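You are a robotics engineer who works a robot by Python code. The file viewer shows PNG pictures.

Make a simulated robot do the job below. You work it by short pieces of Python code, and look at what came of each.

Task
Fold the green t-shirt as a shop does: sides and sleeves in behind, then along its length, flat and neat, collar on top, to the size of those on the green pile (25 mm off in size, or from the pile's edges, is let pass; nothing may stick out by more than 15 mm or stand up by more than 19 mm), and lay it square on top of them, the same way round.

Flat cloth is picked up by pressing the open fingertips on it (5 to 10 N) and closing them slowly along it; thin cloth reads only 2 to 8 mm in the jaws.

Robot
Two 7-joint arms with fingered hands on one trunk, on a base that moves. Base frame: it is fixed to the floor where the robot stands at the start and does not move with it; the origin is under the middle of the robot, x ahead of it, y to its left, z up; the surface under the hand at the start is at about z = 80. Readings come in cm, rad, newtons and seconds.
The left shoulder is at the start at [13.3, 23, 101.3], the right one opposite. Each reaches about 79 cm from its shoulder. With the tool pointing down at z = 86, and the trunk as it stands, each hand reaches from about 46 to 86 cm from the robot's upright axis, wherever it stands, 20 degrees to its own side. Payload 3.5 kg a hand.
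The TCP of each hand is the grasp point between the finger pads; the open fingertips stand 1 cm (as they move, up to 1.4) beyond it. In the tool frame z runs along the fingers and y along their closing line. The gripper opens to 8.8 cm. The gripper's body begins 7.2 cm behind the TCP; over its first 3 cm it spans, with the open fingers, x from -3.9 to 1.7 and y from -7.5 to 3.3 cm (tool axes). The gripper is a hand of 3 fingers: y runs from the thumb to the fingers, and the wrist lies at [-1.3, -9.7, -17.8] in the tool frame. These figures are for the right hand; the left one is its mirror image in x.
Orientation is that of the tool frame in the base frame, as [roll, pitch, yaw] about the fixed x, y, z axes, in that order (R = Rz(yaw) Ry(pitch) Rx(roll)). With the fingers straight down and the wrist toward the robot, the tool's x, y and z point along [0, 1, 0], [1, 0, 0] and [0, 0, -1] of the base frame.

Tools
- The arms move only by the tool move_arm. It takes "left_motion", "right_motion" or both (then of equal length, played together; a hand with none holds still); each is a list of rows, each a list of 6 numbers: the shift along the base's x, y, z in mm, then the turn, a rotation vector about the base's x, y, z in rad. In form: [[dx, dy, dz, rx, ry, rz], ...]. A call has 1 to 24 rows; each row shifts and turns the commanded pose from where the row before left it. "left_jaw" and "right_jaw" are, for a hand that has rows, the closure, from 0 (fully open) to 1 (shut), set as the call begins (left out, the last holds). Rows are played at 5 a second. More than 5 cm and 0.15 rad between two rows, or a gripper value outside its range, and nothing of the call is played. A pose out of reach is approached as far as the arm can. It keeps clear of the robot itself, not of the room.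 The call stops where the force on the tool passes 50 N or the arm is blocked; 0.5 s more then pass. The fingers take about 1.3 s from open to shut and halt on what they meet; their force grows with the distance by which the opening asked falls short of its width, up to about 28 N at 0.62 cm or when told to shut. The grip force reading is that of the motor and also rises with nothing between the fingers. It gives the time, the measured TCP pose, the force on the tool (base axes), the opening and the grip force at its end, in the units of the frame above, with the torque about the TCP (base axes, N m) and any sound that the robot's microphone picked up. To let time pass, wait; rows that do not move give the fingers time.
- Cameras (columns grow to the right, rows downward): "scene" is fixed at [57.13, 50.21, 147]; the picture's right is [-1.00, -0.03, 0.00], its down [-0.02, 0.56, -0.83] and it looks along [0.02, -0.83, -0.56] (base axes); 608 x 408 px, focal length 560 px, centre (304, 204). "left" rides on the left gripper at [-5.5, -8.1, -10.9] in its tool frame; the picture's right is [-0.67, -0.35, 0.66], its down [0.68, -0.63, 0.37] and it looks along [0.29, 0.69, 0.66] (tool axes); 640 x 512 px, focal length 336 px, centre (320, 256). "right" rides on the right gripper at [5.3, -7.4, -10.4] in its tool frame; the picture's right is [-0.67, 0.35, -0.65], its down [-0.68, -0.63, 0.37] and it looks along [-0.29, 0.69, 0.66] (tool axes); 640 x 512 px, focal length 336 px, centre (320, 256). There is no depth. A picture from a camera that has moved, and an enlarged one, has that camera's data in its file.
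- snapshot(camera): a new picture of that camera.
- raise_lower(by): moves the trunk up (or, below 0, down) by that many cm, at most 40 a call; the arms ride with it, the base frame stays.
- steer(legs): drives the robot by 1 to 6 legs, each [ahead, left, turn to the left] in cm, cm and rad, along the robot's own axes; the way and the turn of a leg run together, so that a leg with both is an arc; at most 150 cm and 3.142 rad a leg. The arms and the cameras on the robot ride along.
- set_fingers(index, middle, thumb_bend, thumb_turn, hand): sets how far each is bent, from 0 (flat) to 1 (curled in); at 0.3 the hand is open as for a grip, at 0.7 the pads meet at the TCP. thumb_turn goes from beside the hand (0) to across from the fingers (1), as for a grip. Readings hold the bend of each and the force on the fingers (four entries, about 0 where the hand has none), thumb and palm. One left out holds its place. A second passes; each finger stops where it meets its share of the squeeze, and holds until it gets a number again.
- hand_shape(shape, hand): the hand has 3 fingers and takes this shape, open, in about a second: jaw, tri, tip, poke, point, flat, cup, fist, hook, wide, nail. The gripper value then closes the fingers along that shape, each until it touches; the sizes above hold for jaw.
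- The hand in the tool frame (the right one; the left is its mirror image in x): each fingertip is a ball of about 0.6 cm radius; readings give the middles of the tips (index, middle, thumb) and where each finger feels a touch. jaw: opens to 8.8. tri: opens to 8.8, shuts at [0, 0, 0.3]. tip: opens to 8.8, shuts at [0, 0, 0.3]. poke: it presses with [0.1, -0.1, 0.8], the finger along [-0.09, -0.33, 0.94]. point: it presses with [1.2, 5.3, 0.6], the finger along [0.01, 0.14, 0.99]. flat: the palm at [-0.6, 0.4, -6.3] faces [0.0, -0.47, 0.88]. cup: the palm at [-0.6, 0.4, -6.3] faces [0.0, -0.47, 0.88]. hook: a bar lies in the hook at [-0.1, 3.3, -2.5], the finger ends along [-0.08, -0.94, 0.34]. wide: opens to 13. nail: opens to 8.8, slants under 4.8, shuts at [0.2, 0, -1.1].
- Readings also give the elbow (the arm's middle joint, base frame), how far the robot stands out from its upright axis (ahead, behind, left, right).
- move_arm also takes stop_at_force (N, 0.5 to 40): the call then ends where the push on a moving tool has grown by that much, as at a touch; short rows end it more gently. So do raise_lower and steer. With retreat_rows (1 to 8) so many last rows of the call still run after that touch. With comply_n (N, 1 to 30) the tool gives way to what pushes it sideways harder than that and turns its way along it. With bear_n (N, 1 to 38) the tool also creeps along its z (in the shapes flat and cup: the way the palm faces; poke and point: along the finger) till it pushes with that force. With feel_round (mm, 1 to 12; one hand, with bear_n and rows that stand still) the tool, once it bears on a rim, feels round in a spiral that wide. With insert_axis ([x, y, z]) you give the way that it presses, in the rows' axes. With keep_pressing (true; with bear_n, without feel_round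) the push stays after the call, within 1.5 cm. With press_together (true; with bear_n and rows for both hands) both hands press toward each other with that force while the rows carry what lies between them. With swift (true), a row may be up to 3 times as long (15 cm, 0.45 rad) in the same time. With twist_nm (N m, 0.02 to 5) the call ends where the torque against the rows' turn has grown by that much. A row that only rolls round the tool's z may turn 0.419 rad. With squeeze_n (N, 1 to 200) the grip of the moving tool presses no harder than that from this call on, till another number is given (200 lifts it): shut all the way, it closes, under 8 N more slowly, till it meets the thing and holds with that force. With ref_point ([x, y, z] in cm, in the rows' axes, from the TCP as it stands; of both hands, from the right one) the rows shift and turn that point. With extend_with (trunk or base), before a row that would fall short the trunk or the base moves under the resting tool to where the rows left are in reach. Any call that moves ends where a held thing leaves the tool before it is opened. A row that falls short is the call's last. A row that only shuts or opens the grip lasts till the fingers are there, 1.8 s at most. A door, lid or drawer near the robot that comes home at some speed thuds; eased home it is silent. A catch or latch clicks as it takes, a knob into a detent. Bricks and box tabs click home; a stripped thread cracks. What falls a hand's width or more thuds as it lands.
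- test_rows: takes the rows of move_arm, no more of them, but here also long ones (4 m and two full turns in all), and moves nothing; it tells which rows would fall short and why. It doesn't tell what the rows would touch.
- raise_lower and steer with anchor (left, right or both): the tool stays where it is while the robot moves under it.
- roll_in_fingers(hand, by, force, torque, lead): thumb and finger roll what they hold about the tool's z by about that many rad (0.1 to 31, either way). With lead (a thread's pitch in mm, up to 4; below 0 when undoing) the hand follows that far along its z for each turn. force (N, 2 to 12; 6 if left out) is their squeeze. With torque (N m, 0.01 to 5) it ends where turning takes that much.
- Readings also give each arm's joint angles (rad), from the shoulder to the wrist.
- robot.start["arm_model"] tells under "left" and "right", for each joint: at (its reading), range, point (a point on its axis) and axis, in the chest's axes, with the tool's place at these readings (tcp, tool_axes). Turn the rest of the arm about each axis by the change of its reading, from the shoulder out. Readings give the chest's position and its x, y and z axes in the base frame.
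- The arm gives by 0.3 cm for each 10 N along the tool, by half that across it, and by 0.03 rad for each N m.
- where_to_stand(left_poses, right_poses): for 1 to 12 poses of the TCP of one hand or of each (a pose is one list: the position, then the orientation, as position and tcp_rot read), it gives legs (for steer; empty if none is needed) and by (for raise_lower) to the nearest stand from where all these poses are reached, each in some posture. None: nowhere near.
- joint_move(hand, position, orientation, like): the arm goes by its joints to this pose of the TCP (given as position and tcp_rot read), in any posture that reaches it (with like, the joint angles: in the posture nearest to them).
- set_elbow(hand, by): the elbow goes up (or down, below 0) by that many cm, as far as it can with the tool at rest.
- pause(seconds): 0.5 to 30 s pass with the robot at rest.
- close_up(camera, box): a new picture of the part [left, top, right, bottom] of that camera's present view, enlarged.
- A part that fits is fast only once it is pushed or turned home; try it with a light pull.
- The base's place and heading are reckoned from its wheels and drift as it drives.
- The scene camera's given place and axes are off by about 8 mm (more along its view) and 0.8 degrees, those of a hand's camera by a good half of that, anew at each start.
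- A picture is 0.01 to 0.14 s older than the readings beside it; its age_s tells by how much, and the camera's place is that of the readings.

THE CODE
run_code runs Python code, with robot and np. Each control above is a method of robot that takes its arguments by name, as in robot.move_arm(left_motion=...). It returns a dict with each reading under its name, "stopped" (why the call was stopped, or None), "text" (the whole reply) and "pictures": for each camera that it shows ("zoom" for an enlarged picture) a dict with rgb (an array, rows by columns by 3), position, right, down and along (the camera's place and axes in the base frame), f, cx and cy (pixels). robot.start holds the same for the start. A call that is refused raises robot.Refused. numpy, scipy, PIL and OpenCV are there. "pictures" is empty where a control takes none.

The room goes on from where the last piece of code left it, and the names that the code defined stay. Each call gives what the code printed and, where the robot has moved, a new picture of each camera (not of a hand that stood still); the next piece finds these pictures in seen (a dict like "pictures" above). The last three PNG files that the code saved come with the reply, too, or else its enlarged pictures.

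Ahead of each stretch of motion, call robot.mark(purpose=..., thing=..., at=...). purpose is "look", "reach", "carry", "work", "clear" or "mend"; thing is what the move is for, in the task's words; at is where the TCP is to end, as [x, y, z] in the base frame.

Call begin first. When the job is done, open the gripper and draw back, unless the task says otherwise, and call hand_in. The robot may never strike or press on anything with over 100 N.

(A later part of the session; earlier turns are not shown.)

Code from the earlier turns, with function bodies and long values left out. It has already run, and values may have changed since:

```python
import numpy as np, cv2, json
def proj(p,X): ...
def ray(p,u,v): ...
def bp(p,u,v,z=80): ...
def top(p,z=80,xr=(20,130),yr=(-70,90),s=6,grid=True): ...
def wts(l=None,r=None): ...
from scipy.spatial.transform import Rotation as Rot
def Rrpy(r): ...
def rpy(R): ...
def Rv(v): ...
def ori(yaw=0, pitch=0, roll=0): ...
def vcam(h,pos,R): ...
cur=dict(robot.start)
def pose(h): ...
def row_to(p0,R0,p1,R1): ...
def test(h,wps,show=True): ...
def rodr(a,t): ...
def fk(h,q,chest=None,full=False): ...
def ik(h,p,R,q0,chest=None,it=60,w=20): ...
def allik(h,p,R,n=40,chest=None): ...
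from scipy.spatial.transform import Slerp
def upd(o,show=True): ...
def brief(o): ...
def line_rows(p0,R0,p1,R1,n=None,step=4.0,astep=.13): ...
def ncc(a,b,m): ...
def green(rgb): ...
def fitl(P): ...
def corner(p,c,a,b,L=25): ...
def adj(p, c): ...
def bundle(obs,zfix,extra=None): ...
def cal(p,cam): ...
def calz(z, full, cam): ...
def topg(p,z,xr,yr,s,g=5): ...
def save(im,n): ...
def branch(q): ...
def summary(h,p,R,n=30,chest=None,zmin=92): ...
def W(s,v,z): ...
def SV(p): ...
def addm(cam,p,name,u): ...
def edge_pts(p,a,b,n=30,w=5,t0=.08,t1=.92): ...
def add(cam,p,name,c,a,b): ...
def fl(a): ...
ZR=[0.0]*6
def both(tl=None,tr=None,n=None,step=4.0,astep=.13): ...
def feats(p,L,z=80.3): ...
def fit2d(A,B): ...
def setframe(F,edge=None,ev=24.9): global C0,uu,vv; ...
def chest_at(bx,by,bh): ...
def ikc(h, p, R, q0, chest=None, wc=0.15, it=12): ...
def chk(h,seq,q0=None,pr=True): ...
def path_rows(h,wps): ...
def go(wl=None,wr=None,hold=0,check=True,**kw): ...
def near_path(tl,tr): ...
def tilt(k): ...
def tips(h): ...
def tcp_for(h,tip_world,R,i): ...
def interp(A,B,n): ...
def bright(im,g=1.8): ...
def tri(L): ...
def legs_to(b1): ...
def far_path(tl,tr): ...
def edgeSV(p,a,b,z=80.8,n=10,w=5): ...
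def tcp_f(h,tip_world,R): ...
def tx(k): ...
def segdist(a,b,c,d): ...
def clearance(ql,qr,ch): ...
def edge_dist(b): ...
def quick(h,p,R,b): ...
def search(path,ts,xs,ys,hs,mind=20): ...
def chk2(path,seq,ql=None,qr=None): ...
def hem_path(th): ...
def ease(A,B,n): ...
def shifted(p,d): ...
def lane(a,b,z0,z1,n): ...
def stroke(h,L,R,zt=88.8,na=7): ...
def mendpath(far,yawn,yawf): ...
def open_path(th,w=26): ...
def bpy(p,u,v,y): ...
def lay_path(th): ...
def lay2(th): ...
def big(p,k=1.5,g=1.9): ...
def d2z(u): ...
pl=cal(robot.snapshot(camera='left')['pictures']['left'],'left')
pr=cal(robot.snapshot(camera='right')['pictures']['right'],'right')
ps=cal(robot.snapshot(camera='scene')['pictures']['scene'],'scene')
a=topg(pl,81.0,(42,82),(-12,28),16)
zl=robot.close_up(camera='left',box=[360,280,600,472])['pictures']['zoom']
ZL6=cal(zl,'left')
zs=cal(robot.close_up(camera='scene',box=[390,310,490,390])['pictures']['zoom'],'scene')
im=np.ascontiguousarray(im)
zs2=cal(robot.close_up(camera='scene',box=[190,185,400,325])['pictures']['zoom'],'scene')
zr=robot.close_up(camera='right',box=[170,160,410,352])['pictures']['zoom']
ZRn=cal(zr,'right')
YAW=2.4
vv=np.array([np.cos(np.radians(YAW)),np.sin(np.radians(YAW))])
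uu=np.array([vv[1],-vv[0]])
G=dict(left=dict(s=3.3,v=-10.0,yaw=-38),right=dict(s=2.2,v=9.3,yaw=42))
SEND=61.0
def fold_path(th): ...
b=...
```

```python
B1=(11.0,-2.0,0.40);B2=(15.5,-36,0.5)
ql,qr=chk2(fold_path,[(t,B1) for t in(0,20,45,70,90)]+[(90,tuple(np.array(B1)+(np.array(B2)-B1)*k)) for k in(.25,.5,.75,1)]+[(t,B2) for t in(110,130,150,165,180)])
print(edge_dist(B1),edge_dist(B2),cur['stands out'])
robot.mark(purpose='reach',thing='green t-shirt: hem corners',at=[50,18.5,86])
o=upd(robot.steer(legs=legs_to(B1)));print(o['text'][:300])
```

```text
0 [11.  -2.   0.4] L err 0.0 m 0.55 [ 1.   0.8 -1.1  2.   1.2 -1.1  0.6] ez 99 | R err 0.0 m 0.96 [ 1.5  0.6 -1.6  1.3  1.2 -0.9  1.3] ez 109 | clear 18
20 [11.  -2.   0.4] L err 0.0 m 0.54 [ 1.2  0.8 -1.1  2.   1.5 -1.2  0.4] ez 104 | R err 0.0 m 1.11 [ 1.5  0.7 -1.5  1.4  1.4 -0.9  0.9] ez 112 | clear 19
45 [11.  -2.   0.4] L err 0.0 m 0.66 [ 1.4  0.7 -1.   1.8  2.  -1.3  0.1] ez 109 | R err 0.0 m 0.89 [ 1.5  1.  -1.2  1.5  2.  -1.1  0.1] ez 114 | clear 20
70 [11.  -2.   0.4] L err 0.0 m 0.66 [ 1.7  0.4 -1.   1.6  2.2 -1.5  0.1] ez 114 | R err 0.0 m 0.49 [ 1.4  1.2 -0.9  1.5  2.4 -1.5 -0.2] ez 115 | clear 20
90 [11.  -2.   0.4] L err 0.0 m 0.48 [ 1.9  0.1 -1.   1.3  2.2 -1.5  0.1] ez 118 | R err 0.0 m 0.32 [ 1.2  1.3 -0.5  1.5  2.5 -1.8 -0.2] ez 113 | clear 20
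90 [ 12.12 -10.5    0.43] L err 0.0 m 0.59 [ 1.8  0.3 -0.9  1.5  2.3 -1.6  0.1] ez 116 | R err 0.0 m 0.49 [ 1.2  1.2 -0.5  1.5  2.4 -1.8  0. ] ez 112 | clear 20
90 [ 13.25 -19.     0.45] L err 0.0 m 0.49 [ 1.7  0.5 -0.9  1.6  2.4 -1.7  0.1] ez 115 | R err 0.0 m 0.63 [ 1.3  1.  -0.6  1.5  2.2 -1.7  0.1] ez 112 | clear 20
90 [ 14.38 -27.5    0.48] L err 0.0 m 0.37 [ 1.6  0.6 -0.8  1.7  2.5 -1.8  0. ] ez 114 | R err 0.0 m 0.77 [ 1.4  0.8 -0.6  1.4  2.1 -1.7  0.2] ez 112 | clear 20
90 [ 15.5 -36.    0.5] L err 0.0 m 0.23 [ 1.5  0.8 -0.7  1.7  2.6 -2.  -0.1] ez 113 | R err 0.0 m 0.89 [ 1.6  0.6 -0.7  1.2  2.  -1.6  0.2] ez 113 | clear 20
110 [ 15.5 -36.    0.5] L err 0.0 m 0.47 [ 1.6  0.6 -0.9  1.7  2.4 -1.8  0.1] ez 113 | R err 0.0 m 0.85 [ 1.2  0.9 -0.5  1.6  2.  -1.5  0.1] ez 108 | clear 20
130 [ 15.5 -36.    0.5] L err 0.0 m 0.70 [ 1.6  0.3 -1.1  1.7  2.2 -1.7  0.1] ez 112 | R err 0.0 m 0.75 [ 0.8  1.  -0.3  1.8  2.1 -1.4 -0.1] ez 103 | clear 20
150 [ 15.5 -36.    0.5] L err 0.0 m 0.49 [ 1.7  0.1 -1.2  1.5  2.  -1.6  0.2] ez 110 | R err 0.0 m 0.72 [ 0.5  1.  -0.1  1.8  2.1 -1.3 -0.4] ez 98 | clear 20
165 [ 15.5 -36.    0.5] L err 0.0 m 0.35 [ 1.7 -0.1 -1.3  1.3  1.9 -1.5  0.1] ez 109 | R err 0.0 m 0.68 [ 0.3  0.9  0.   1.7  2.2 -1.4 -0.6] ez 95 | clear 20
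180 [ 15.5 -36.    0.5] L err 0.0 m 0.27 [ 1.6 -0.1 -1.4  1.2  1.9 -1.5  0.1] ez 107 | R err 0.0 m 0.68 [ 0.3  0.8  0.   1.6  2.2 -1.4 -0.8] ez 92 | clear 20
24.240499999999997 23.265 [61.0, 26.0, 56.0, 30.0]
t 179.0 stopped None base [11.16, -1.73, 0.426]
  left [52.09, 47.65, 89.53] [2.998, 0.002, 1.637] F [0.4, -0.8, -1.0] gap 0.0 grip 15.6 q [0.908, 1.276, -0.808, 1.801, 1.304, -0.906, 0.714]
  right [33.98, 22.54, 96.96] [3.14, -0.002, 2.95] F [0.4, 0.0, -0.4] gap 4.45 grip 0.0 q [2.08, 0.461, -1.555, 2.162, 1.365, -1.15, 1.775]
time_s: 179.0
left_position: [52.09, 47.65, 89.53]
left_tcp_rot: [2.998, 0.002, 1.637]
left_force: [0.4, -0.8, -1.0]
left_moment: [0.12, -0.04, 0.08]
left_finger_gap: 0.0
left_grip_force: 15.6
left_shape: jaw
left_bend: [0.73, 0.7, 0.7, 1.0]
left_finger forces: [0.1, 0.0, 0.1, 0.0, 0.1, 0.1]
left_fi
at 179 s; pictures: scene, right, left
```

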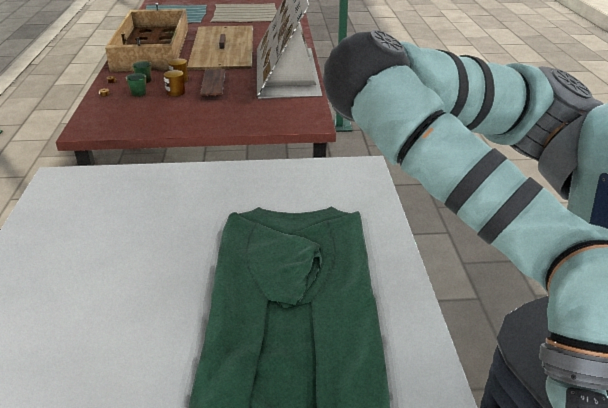

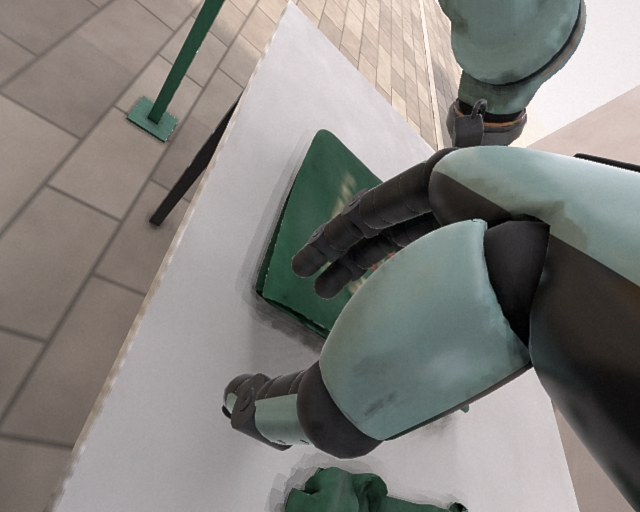

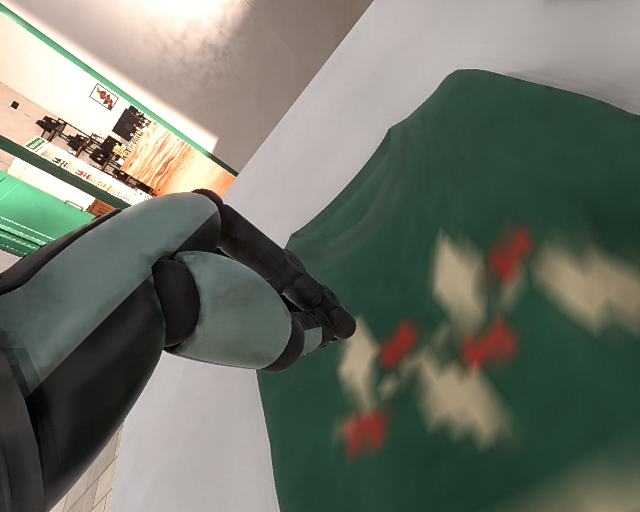

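```python
def sm(t): t=np.clip(t,0,1);return t*t*(3-2*t)*.5+t*.5
def blend(A,B,k):
    sl=Slerp([0,1],Rot.from_matrix([A[1],B[1]]));return (np.array(A[0])+(np.array(B[0])-np.array(A[0]))*k,sl(k).as_matrix())
TL=(np.array([48.8,19.2,86.5]),ori(-38,4));TR=(np.array([70.0,20.3,86.5]),ori(42,-4))
N=15;wl=[];wr=[]
for i in range(1,N+1):
    k=sm(i/12);p_,R_=blend(pose('right'),TR,k);kz=sm((i-3)/12);p_[2]=pose('right')[0][2]+(TR[0][2]-pose('right')[0][2])*kz;p_[1]-=4*np.sin(np.pi*k);wr.append((p_,R_))
    k=sm((i-3)/12);p_,R_=blend(pose('left'),TL,k);p_[2]+=1.5*np.sin(np.pi*k);wl.append((p_,R_))
B=tuple(cur['robot x, y, heading'])
_=chk2(None,[(dict(left=a,right=b),B) for a,b in list(zip(wl,wr))[1::2]])
print([round(float(np.linalg.norm(a[0]+a[1]@[0,0,-8]-(b[0]+b[1]@[5.3,-7.4,-10.4]))),1) for a,b in zip(wl,wr)])
o=go(wl=wl,wr=wr,left_jaw=.42,right_jaw=.42)
zl=robot.close_up(camera='left',box=[240,180,560,436])['pictures']['zoom'];ZLa=cal(zl,'left')
zr=robot.close_up(camera='right',box=[80,180,400,436])['pictures']['zoom'];ZRa=cal(zr,'right')
save(big(zl,1.5,1.8),'zl.png');save(big(zr,1.5,1.8),'zr.png')
pl=cal(o['pictures']['left'],'left');pr=cal(o['pictures']['right'],'right')
a=topg(pl,80.6,(40,82),(0,32),18);b=topg(pr,80.6,(40,82),(0,32),18)
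save(bright(np.hstack([a,b]),1.7),'t1.png');print(tips('left').round(1),tips('right').round(1))
```

```text
[11.16 -1.73  0.43] L err 0.0 m 0.73 [ 0.9  1.3 -0.8  1.8  1.3 -0.9  0.7] ez 107 | R err 0.0 m 0.33 [ 1.9  0.6 -1.5  2.2  1.4 -1.2  1.7] ez 122 | clear 28
 [11.16 -1.73  0.43] L err 0.0 m 0.70 [ 0.9  1.2 -0.8  1.8  1.3 -0.9  0.7] ez 107 | R err 0.0 m 0.35 [ 1.8  0.7 -1.4  2.2  1.4 -1.3  1.6] ez 119 | clear 28
 [11.16 -1.73  0.43] L err 0.0 m 0.61 [ 0.9  1.2 -0.8  1.9  1.3 -1.   0.7] ez 106 | R err 0.0 m 0.47 [ 1.7  0.8 -1.4  2.   1.4 -1.3  1.5] ez 116 | clear 25
 [11.16 -1.73  0.43] L err 0.0 m 0.52 [ 0.9  1.2 -0.8  2.   1.3 -1.1  0.7] ez 105 | R err 0.0 m 0.69 [ 1.6  0.8 -1.3  1.8  1.4 -1.3  1.4] ez 114 | clear 21
 [11.16 -1.73  0.43] L err 0.0 m 0.46 [ 0.9  1.1 -0.8  2.1  1.3 -1.1  0.6] ez 104 | R err 0.0 m 0.97 [ 1.5  0.7 -1.3  1.5  1.4 -1.3  1.2] ez 111 | clear 19
 [11.16 -1.73  0.43] L err 0.0 m 0.43 [ 1.   1.  -0.9  2.1  1.3 -1.2  0.6] ez 102 | R err 0.0 m 1.00 [ 1.5  0.6 -1.2  1.3  1.4 -1.3  1.1] ez 109 | clear 21
 [11.16 -1.73  0.43] L err 0.0 m 0.42 [ 1.   0.9 -0.9  2.1  1.3 -1.2  0.6] ez 101 | R err 0.0 m 0.97 [ 1.4  0.6 -1.2  1.3  1.3 -1.3  1.1] ez 107 | clear 21
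[39.9, 39.2, 38.5, 36.3, 33.3, 29.8, 25.9, 22.0, 18.4, 15.7, 14.4, 14.2, 13.6, 13.4, 13.5]
t 182.7 stopped None base [11.16, -1.74, 0.426]
  left [48.81, 19.11, 86.53] [3.072, 0.0, 0.906] F [3.0, -2.0, -0.2] gap 5.09 grip 0.1 q [1.056, 0.89, -1.031, 2.11, 1.302, -1.124, 0.63]
  right [70.06, 20.25, 86.47] [-3.074, 0.0, 2.3] F [0.4, 0.9, -0.2] gap 4.92 grip 0.0 q [1.721, 0.614, -1.71, 1.3, 1.492, -0.911, 1.22]
Traceback (most recent call last):
  File "code112", line 16, in <module>
    pl=cal(o['pictures']['left'],'left');pr=cal(o['pictures']['right'],'right')
           ~~~~~~~~~~~~~^^^^^^^^
KeyError: 'left'
at 183 s; pictures: scene, right, left, zl.png, zr.png
```

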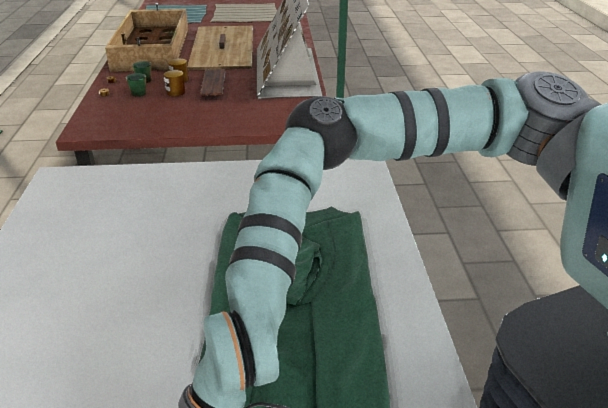

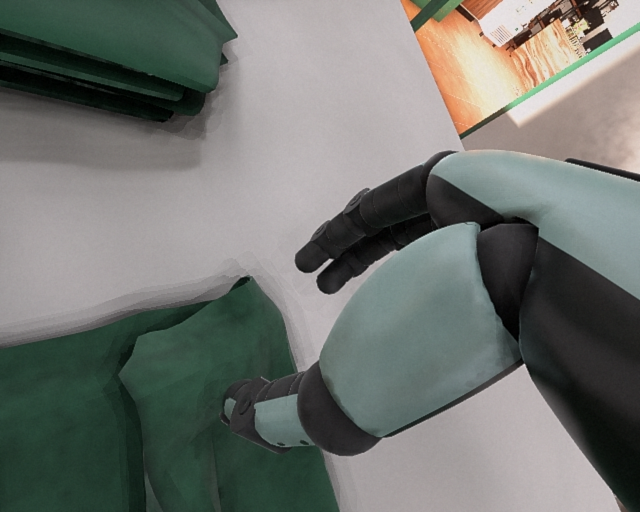

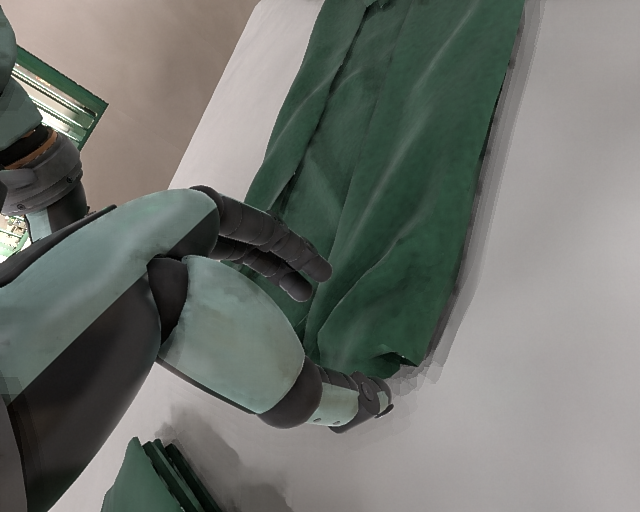

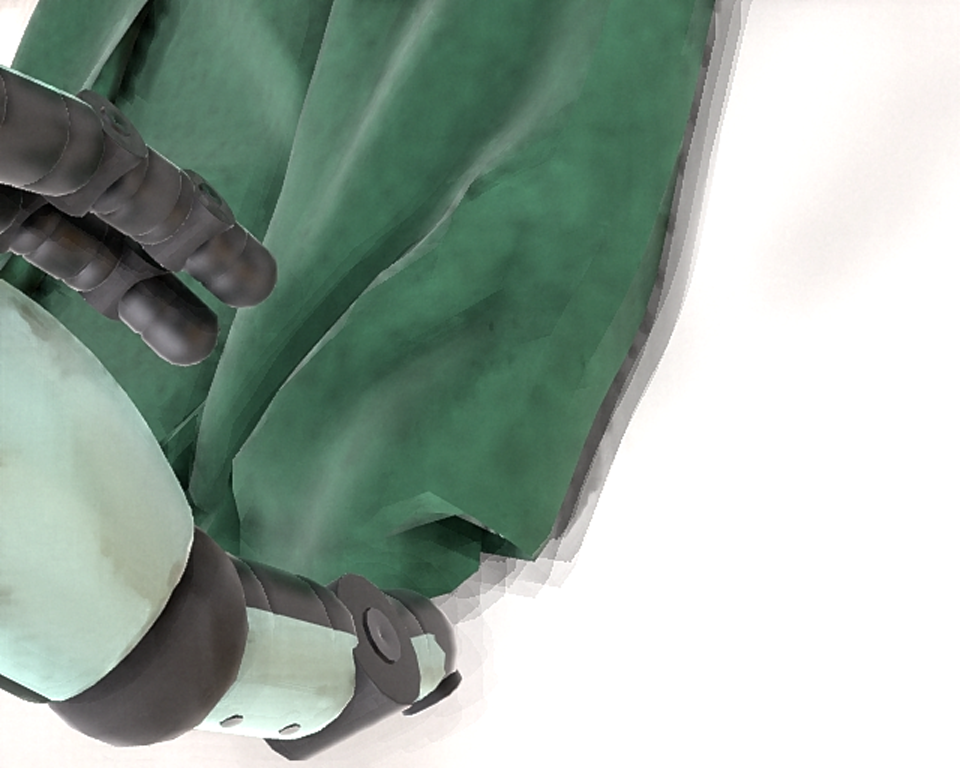

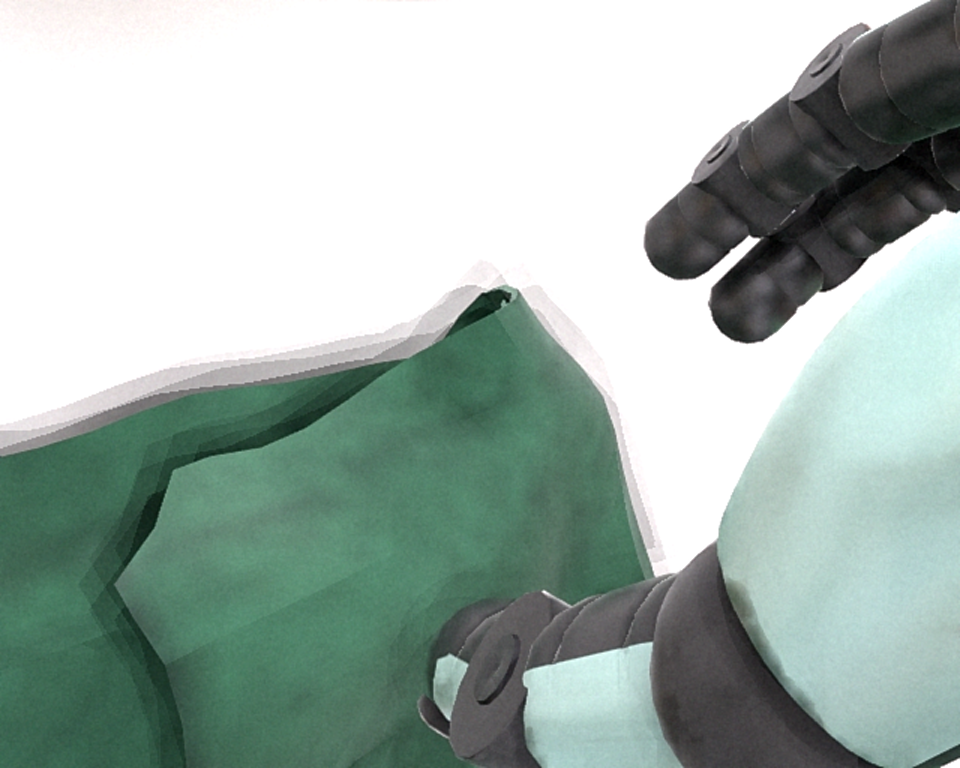

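```python
pl=cal(seen['left'],'left');pr=cal(seen['right'],'right')
a=topg(pl,80.6,(40,82),(0,32),18);b=topg(pr,80.6,(40,82),(0,32),18)
save(bright(np.hstack([a,b]),1.7),'t1.png');print(tips('left').round(1),tips('right').round(1))
print('far corner',tri([(ZRa,d2z((512,295))),(ZL6,d2z((78,507)))]))
print('far flap pt',tri([(ZRa,d2z((173,468))),(ZL6,d2z((472,638)))]))
print('near corner',tri([(ZLa,d2z((535,557))),(ZRn,d2z((203,240)))]))
for u in [(535,557),(430,495),(480,565),(440,595),(600,400),(680,150)]: print(u,bp(ZLa,*d2z(u),80.4).round(1),bp(ZLa,*d2z(u),81.8).round(1))
```

```text
[[50.9 16.7 86.5]
 [51.9 18.  86.5]
 [46.2 21.1 86. ]] [[72.  22.7 86. ]
 [72.9 21.7 86. ]
 [67.6 18.2 86.5]]
far corner (array([69.17287483, 22.34353999, 85.06090659]), [0.5, 0.5])
far flap pt (array([65.52691693, 21.08377489, 82.94420732]), [0.53, 0.53])
near corner (array([47.25604131, 19.54887094, 81.58817255]), [0.04, 0.04])
(535, 557) [48.  19.5 80.4] [47.2 19.6 81.8]
(430, 495) [50.4 19.  80.4] [49.4 19.1 81.8]
(480, 565) [49.  19.9 80.4] [48.1 20.  81.8]
(440, 595) [49.6 20.7 80.4] [48.7 20.6 81.8]
(600, 400) [47.6 16.6 80.4] [46.8 16.9 81.8]
(680, 150) [47.3 11.6 80.4] [46.6 12.4 81.8]
at 183 s; pictures: t1.png
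```

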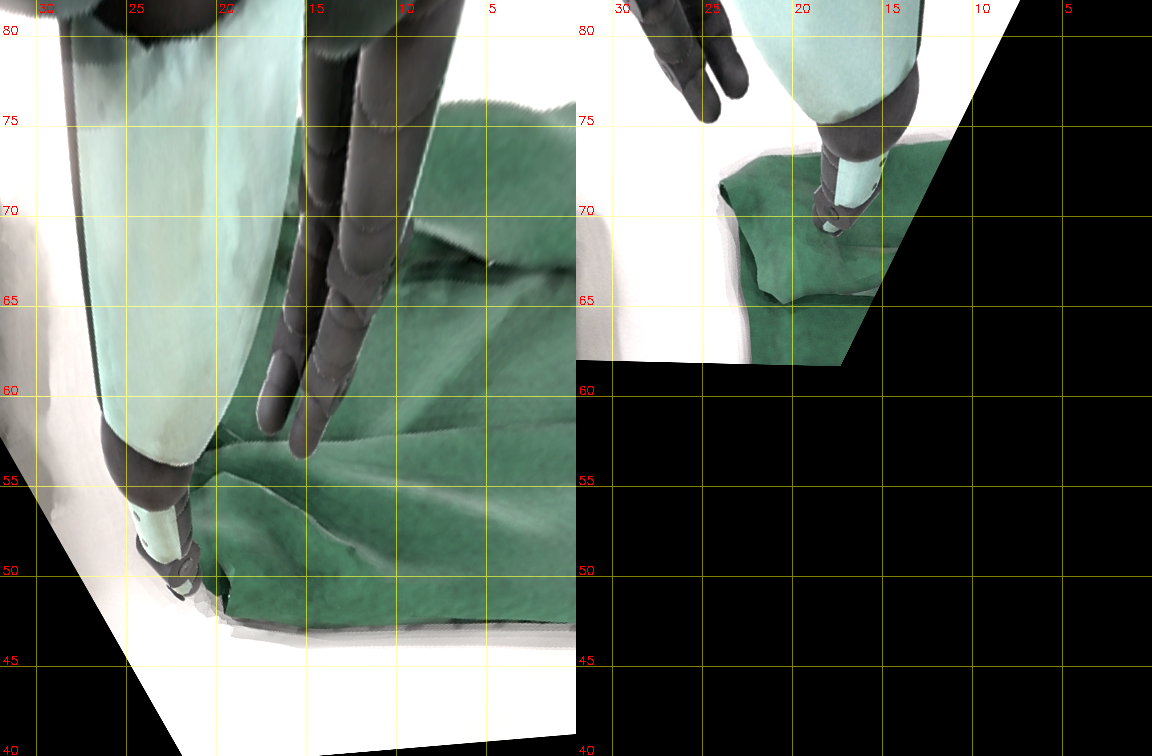

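```python
robot.mark(purpose='reach',thing='green t-shirt: hem corners',at=[48.9,19.15,81.2])
TL=(np.array([48.85,19.2,81.5]),ori(-38,3.5));TR=(np.array([71.25,21.75,81.5]),ori(42,-3.5))
o=go(wl=ease(pose('left'),TL,4),wr=ease(pose('right'),TR,4))
o=upd(robot.move_arm(left_motion=[ZR]*3,right_motion=[ZR]*3,bear_n=6,keep_pressing=True))
print(tips('left').round(2),tips('right').round(2),cur['left_finger forces'],cur['right_finger forces'])
zl=robot.close_up(camera='left',box=[240,220,480,412])['pictures']['zoom']
zr=robot.close_up(camera='right',box=[160,220,400,412])['pictures']['zoom']
save(big(zl,1.3,1.8),'zl.png');save(big(zr,1.3,1.8),'zr.png')
```

```text
t 184.7 stopped None base [11.16, -1.74, 0.426]
  left [48.81, 19.28, 81.51] [3.077, -0.005, 0.906] F [2.2, -2.5, 0.8] gap 5.09 grip 0.1 q [0.962, 0.843, -1.068, 2.035, 1.185, -1.047, 0.552]
  right [71.23, 21.8, 81.56] [-3.075, 0.005, 2.308] F [0.4, 0.4, 0.4] gap 4.92 grip 0.1 q [1.623, 0.489, -1.7, 1.091, 1.461, -0.834, 1.108]
t 185.9 stopped None base [11.17, -1.74, 0.426]
  left [48.9, 19.22, 81.21] [3.077, -0.002, 0.908] F [2.0, -1.2, 4.4] gap 5.19 grip 0.1 q [0.958, 0.836, -1.072, 2.021, 1.183, -1.038, 0.543]
  right [71.19, 21.8, 81.27] [-3.079, 0.005, 2.308] F [0.2, 0.7, 4.4] gap 4.98 grip 0.0 q [1.616, 0.482, -1.7, 1.084, 1.452, -0.829, 1.108]
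[[51.03 16.86 81.18]
 [51.86 17.99 81.14]
 [46.27 21.21 80.7 ]] [[73.09 24.22 80.78]
 [74.   23.27 80.77]
 [68.77 19.74 81.24]] [0.0, 0.0, 0.0, 0.0, 0.3, 0.0] [1.7, 1.2, 0.0, 0.0, 0.0, 0.1]
at 186 s; pictures: scene, right, left, zl.png, zr.png
```

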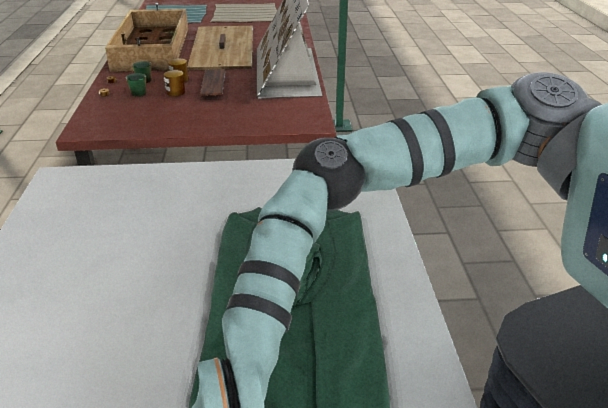

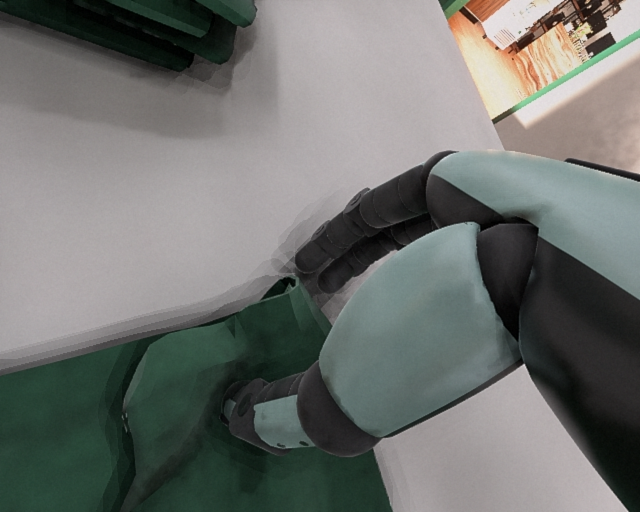

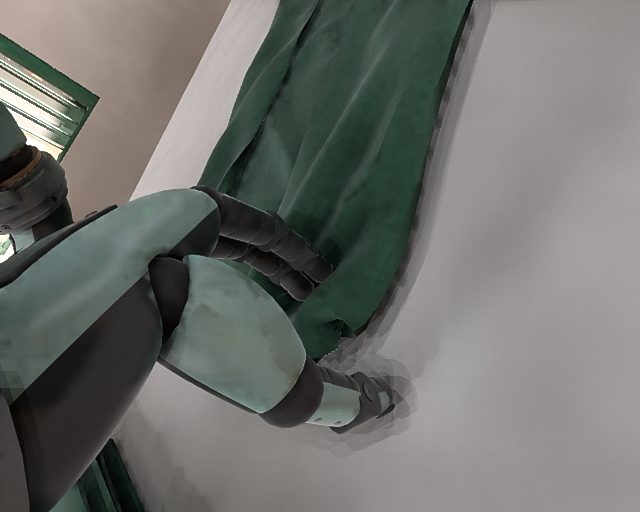

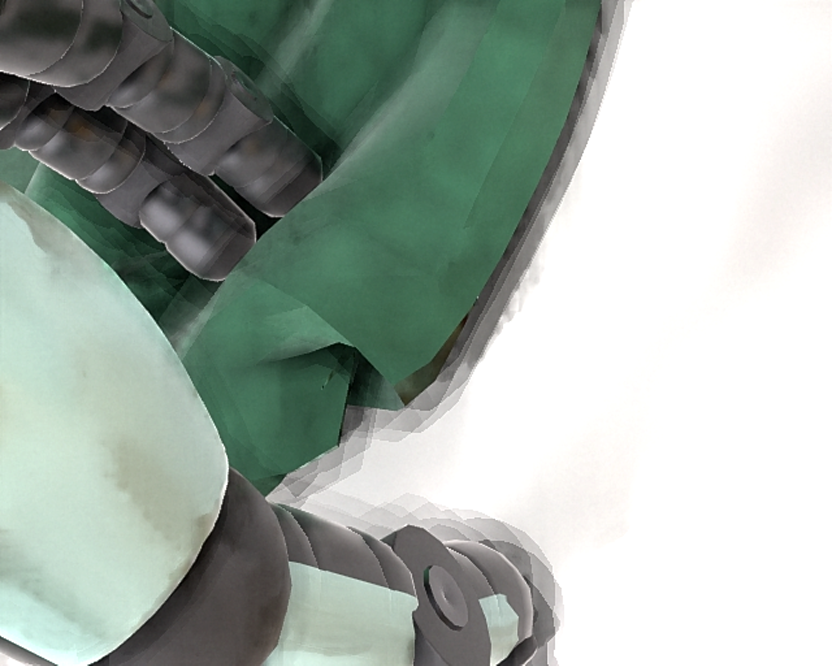

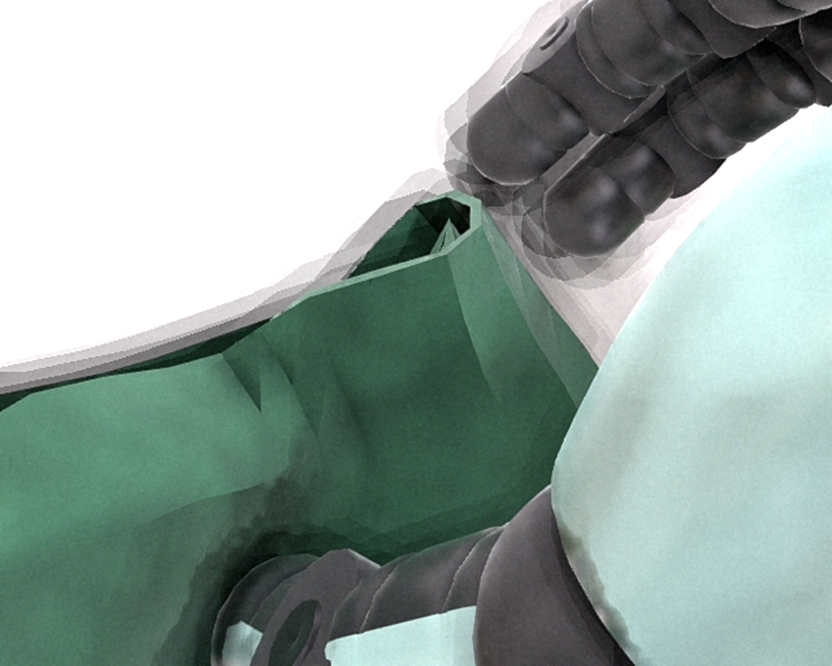

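```python
dl=np.array([np.cos(np.radians(-38)),np.sin(np.radians(-38))])*2.0;dr=-np.array([np.cos(np.radians(42)),np.sin(np.radians(42))])*2.0
o=upd(robot.move_arm(left_motion=[fl([*dl,0,0,0,0])]*11+[ZR]*4,right_motion=[fl([*dr,0,0,0,0])]*11+[ZR]*4,left_jaw=1,right_jaw=1,squeeze_n=7.5,bear_n=6))
print(tips('left').round(2),tips('right').round(2),cur['left_finger forces'],cur['right_finger forces'])
zl=robot.close_up(camera='left',box=[240,220,480,412])['pictures']['zoom']
zr=robot.close_up(camera='right',box=[160,220,400,412])['pictures']['zoom']
save(big(zl,1.3,1.8),'zl.png');save(big(zr,1.3,1.8),'zr.png')
```

```text
t 189.2 stopped None base [11.16, -1.74, 0.426]
  left [50.55, 17.84, 81.34] [3.079, 0.0, 0.906] F [1.1, -2.9, 5.5] gap 0.0 grip 7.3 q [0.998, 0.771, -1.082, 1.96, 1.19, -1.056, 0.552]
  right [69.57, 20.36, 81.41] [-3.081, 0.0, 2.307] F [0.7, 1.6, 6.0] gap 0.0 grip 7.4 q [1.623, 0.553, -1.716, 1.237, 1.368, -0.843, 1.239]
[[50.45 17.23 80.96]
 [51.35 18.33 80.96]
 [49.84 18.41 80.93]] [[69.52 20.83 81.02]
 [70.36 19.86 80.87]
 [68.64 19.39 81.13]] [0.0, 0.0, 0.0, 0.0, 0.0, 0.0] [0.0, 0.1, 0.0, 0.1, 0.0, 0.0]
at 189 s; pictures: scene, right, left, zl.png, zr.png
```

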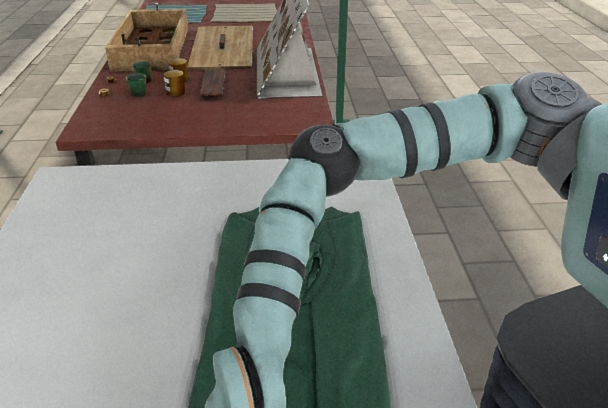

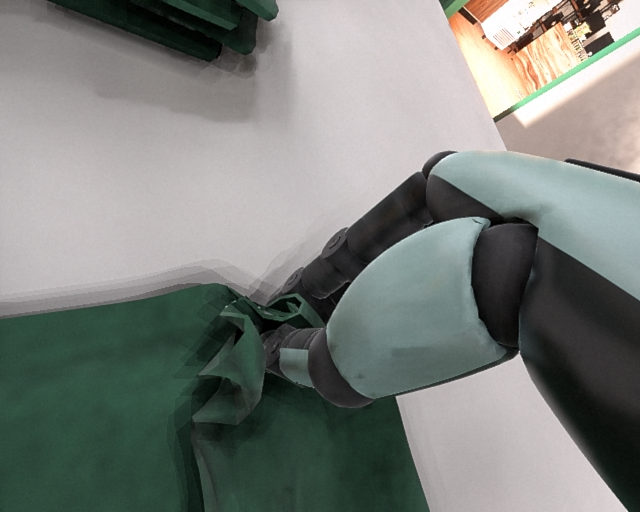

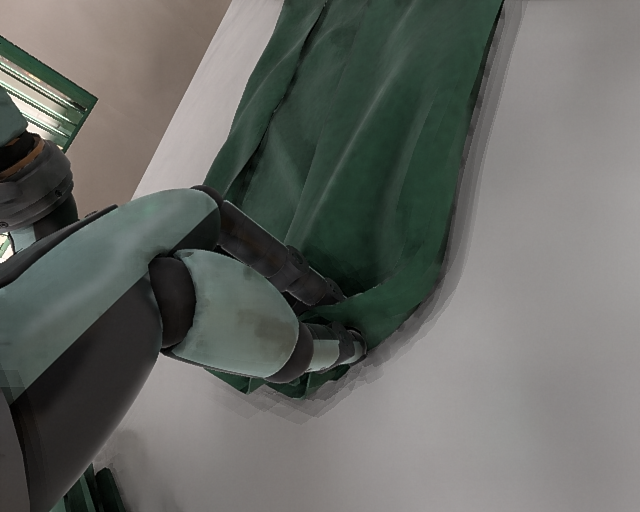

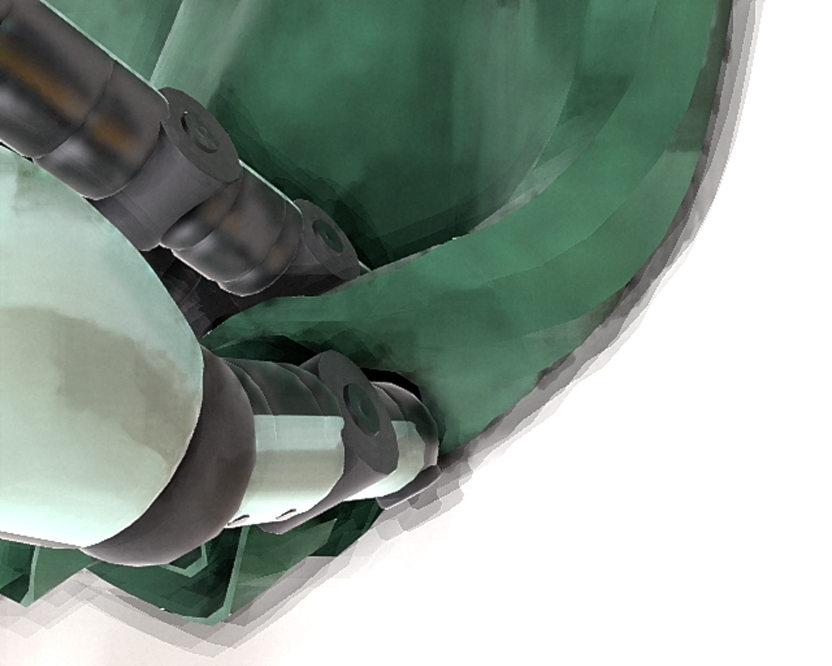

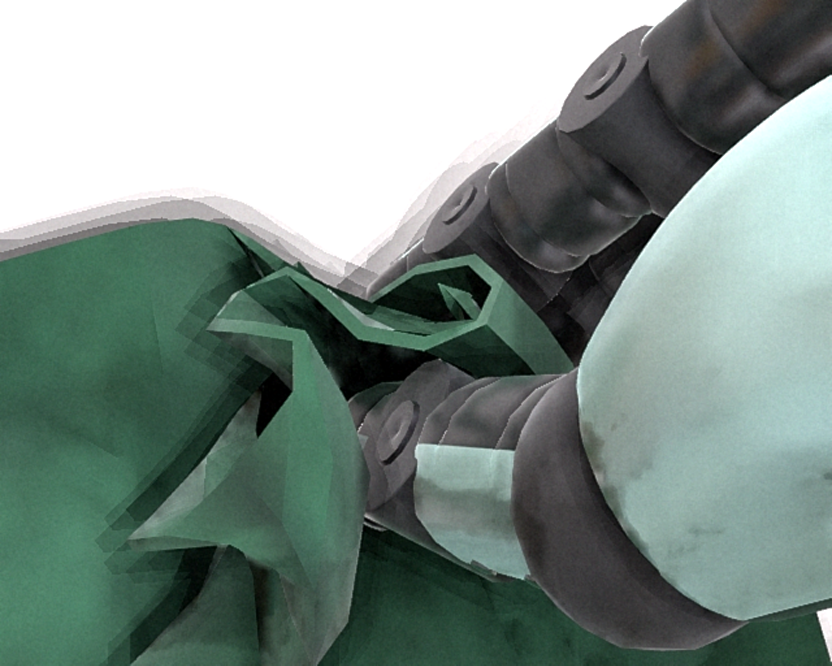

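```python
for h in('left','right'):
    s_,v_=SV(pose(h)[0]);G[h]['s']=s_;G[h]['v']=v_
print(G)
robot.mark(purpose='work',thing='green t-shirt: fold along its length',at=fl(fold_path(45)['left'][0]))
ths=[2,6,11,16,21,27,33,39,45]
o=go(wl=[fold_path(t)['left'] for t in ths],wr=[fold_path(t)['right'] for t in ths],left_jaw=1,right_jaw=1,squeeze_n=15)
```

```text
{'left': {'s': np.float64(3.3567893480578523), 'v': np.float64(-9.699075485465892), 'yaw': -38}, 'right': {'s': np.float64(1.6354747501381064), 'v': np.float64(9.409767390411972), 'yaw': 42}}
t 191.8 stopped None base [11.16, -1.74, 0.426]
  left [50.83, 9.51, 96.22] [3.14, 0.002, 0.284] F [2.2, -2.1, 0.4] gap 0.0 grip 14.8 q [1.447, 0.63, -1.047, 1.826, 1.991, -1.326, 0.084]
  right [70.21, 11.47, 96.1] [3.14, -0.002, 2.941] F [1.2, 1.7, -1.8] gap 0.0 grip 15.3 q [1.665, 1.025, -1.468, 1.522, 2.058, -0.894, 0.072]
at 192 s; pictures: scene, right, left
```

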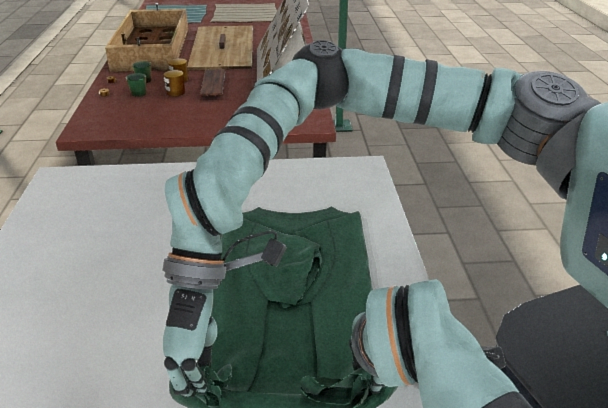

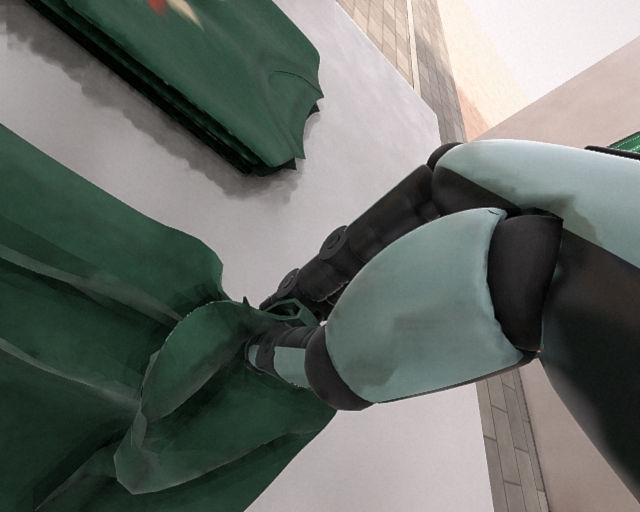

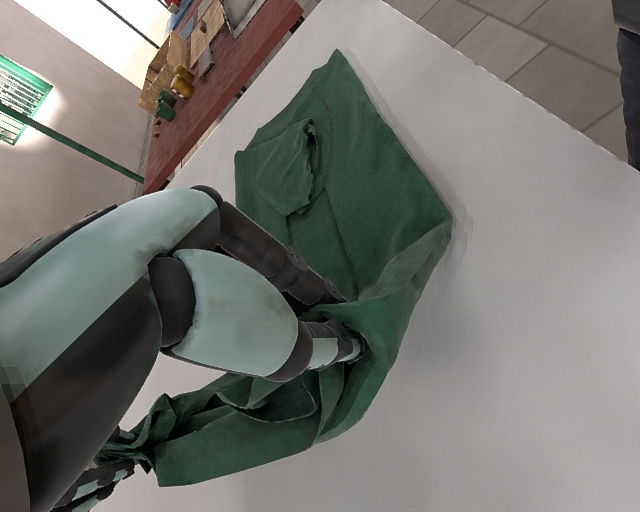

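```python
robot.mark(purpose='work',thing='green t-shirt: fold along its length',at=fl(fold_path(90)['left'][0]))
ths=[51,57,63,69,75,80,85,90]
o=go(wl=[fold_path(t)['left'] for t in ths],wr=[fold_path(t)['right'] for t in ths])
zs=robot.close_up(camera='scene',box=[150,130,450,370])['pictures']['zoom'];save(big(zs,1.6,1.5),'zs.png')
```

```text
t 194.9 stopped None base [11.16, -1.74, 0.426]
  left [51.34, -10.7, 108.25] [-3.089, -0.005, 0.042] F [1.8, -2.1, -1.1] gap 0.0 grip 15.2 q [1.955, 0.087, -1.023, 1.267, 2.267, -1.482, 0.077]
  right [71.03, -9.93, 108.19] [3.096, 0.003, -3.102] F [0.0, 2.4, -1.4] gap 0.0 grip 15.5 q [1.592, 1.566, -1.22, 1.564, 2.731, -1.438, -0.459]
at 195 s; pictures: scene, right, left, zs.png
```

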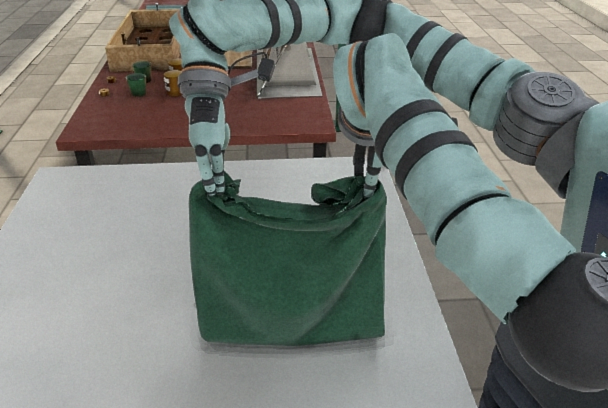

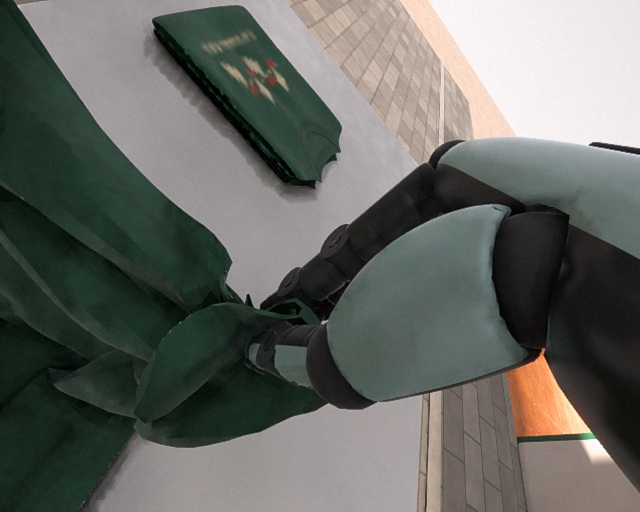

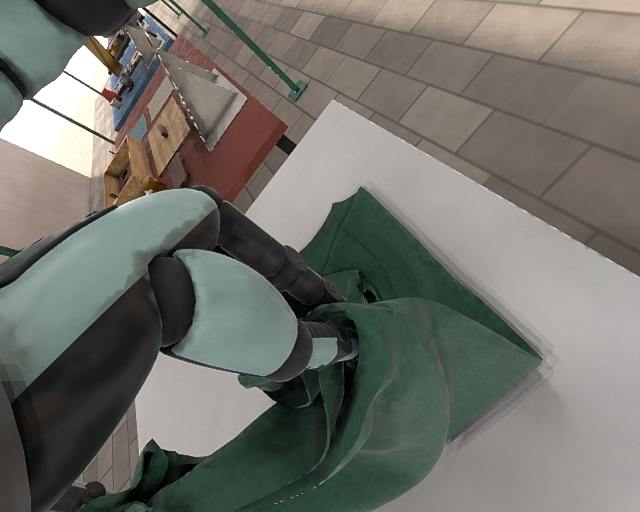

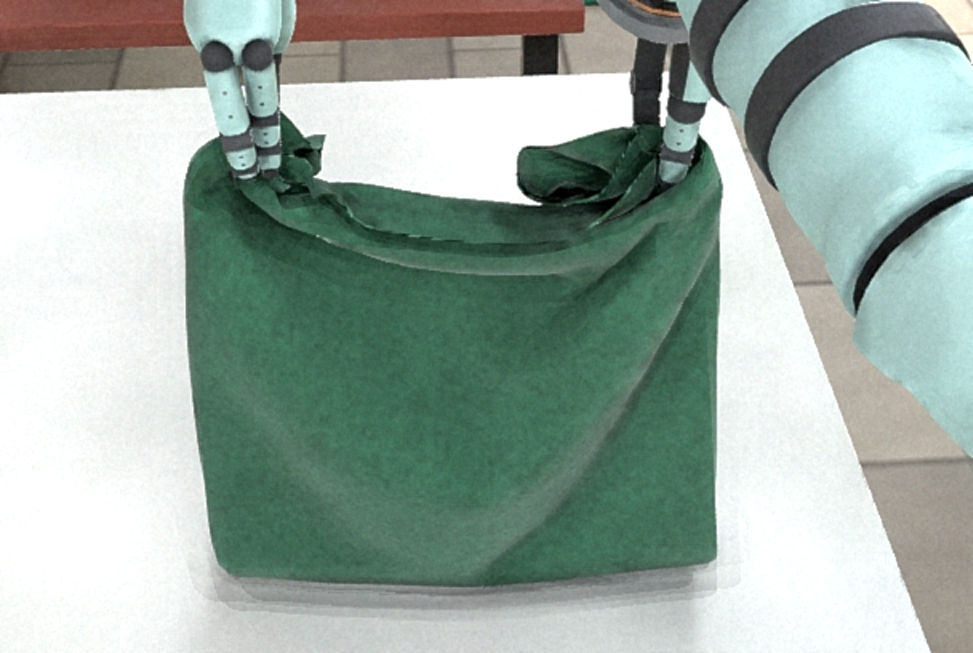

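```python
ps0=cal(seen['scene'],'scene')
B2=(15.5,-35,0.5)
o=upd(robot.steer(legs=legs_to(B2),anchor='both'));print([l for l in o['text'].split('\n') if 'short' in l or 'bump' in l])
zs=cal(robot.close_up(camera='scene',box=[150,130,450,370])['pictures']['zoom'],'scene')
im=np.ascontiguousarray(big(zs,1.6,1.5))
for h in('left','right'):
  for t in tips(h):
    u,d_=proj(zs,t);cv2.circle(im,(int(u[0]*1.6),int(u[1]*1.6)),int(.6*zs['f']*1.6/d_),(255,0,0),1)
save(im,'zs.png')
```

```text
t 202.7 stopped None base [15.05, -34.37, 0.503]
  left [50.71, -9.55, 108.25] [-3.093, -0.003, 0.047] F [2.2, -2.7, -0.2] gap 0.0 grip 15.9 q [1.604, 0.843, -0.88, 1.684, 2.651, -1.819, -0.194]
  right [70.37, -8.65, 108.22] [3.093, 0.002, -3.093] F [0.7, 0.9, -1.1] gap 0.0 grip 15.0 q [1.876, 0.831, -1.374, 1.239, 2.367, -1.171, -0.044]
[]
at 203 s; pictures: scene, right, left, zs.png
```

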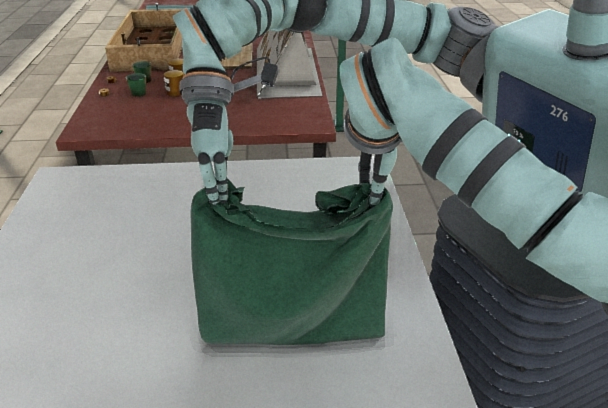

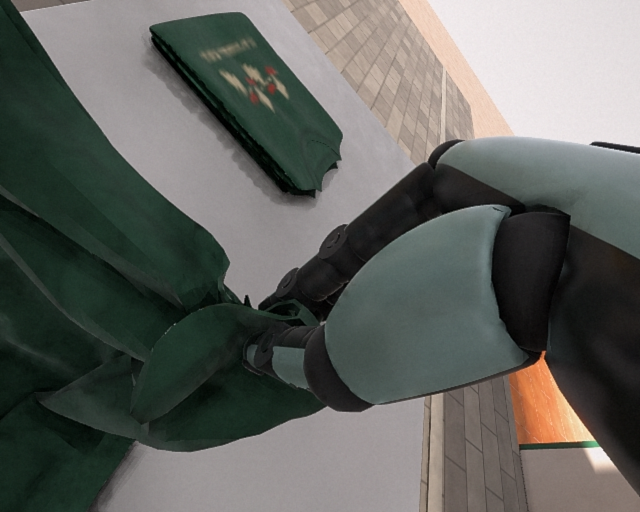

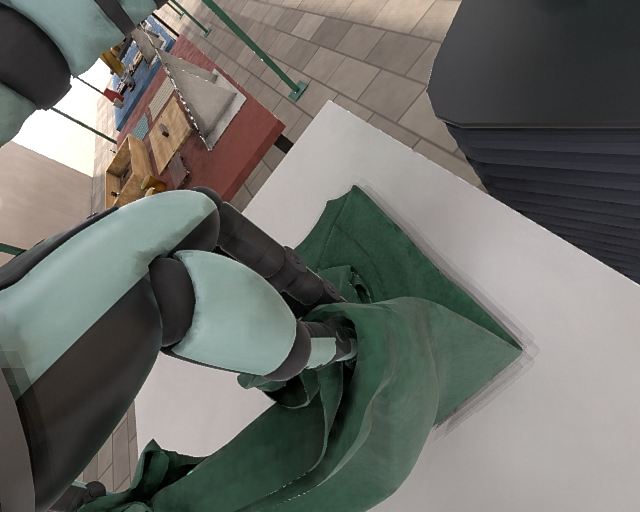

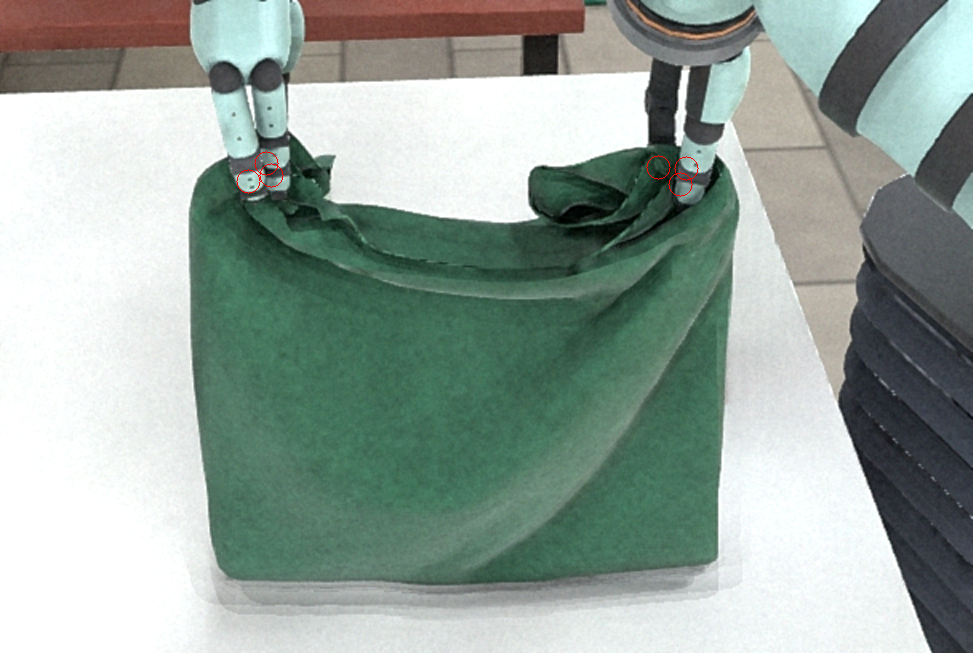

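```python
pl=cal(seen['left'],'left');ps=cal(seen['scene'],'scene');pr=cal(seen['right'],'right')
print('left cam: shoulder',bp(pl,355,185.5,80.8).round(1),'collar',bp(pl,328,200.5,80.3).round(1),'fold near',bp(pl,523,349,80.8).round(1))
for u in [(228,576),(715,562),(470,582)]: print('scene fold',bp(zs,u[0]/1.6,u[1]/1.6,80.6).round(1))
for n,u in dict(cF=(320,103),cN=(655,101),sF=(205,128),sN=(782,124)).items(): print(n,bp(zs2,u[0]/1.6,u[1]/1.6,80.3 if n[0]=='c' else 81).round(1))
a=topg(pl,80.6,(40,82),(-55,0),14);save(bright(a,1.6),'t1.png')
```

```text
left cam: shoulder [ 50.5 -44.5  80.8] collar [ 56.  -47.3  80.3] fold near [ 47.4 -10.4  80.8]
scene fold [74.7 -8.5 80.6]
scene fold [ 46.9 -10.5  80.6]
scene fold [60.9 -8.5 80.6]
cF [ 70.1 -45.9  80.3]
cN [ 54.9 -46.5  80.3]
sF [ 74.8 -42.8  81. ]
sN [ 49.3 -43.9  81. ]
at 203 s; pictures: t1.png
```

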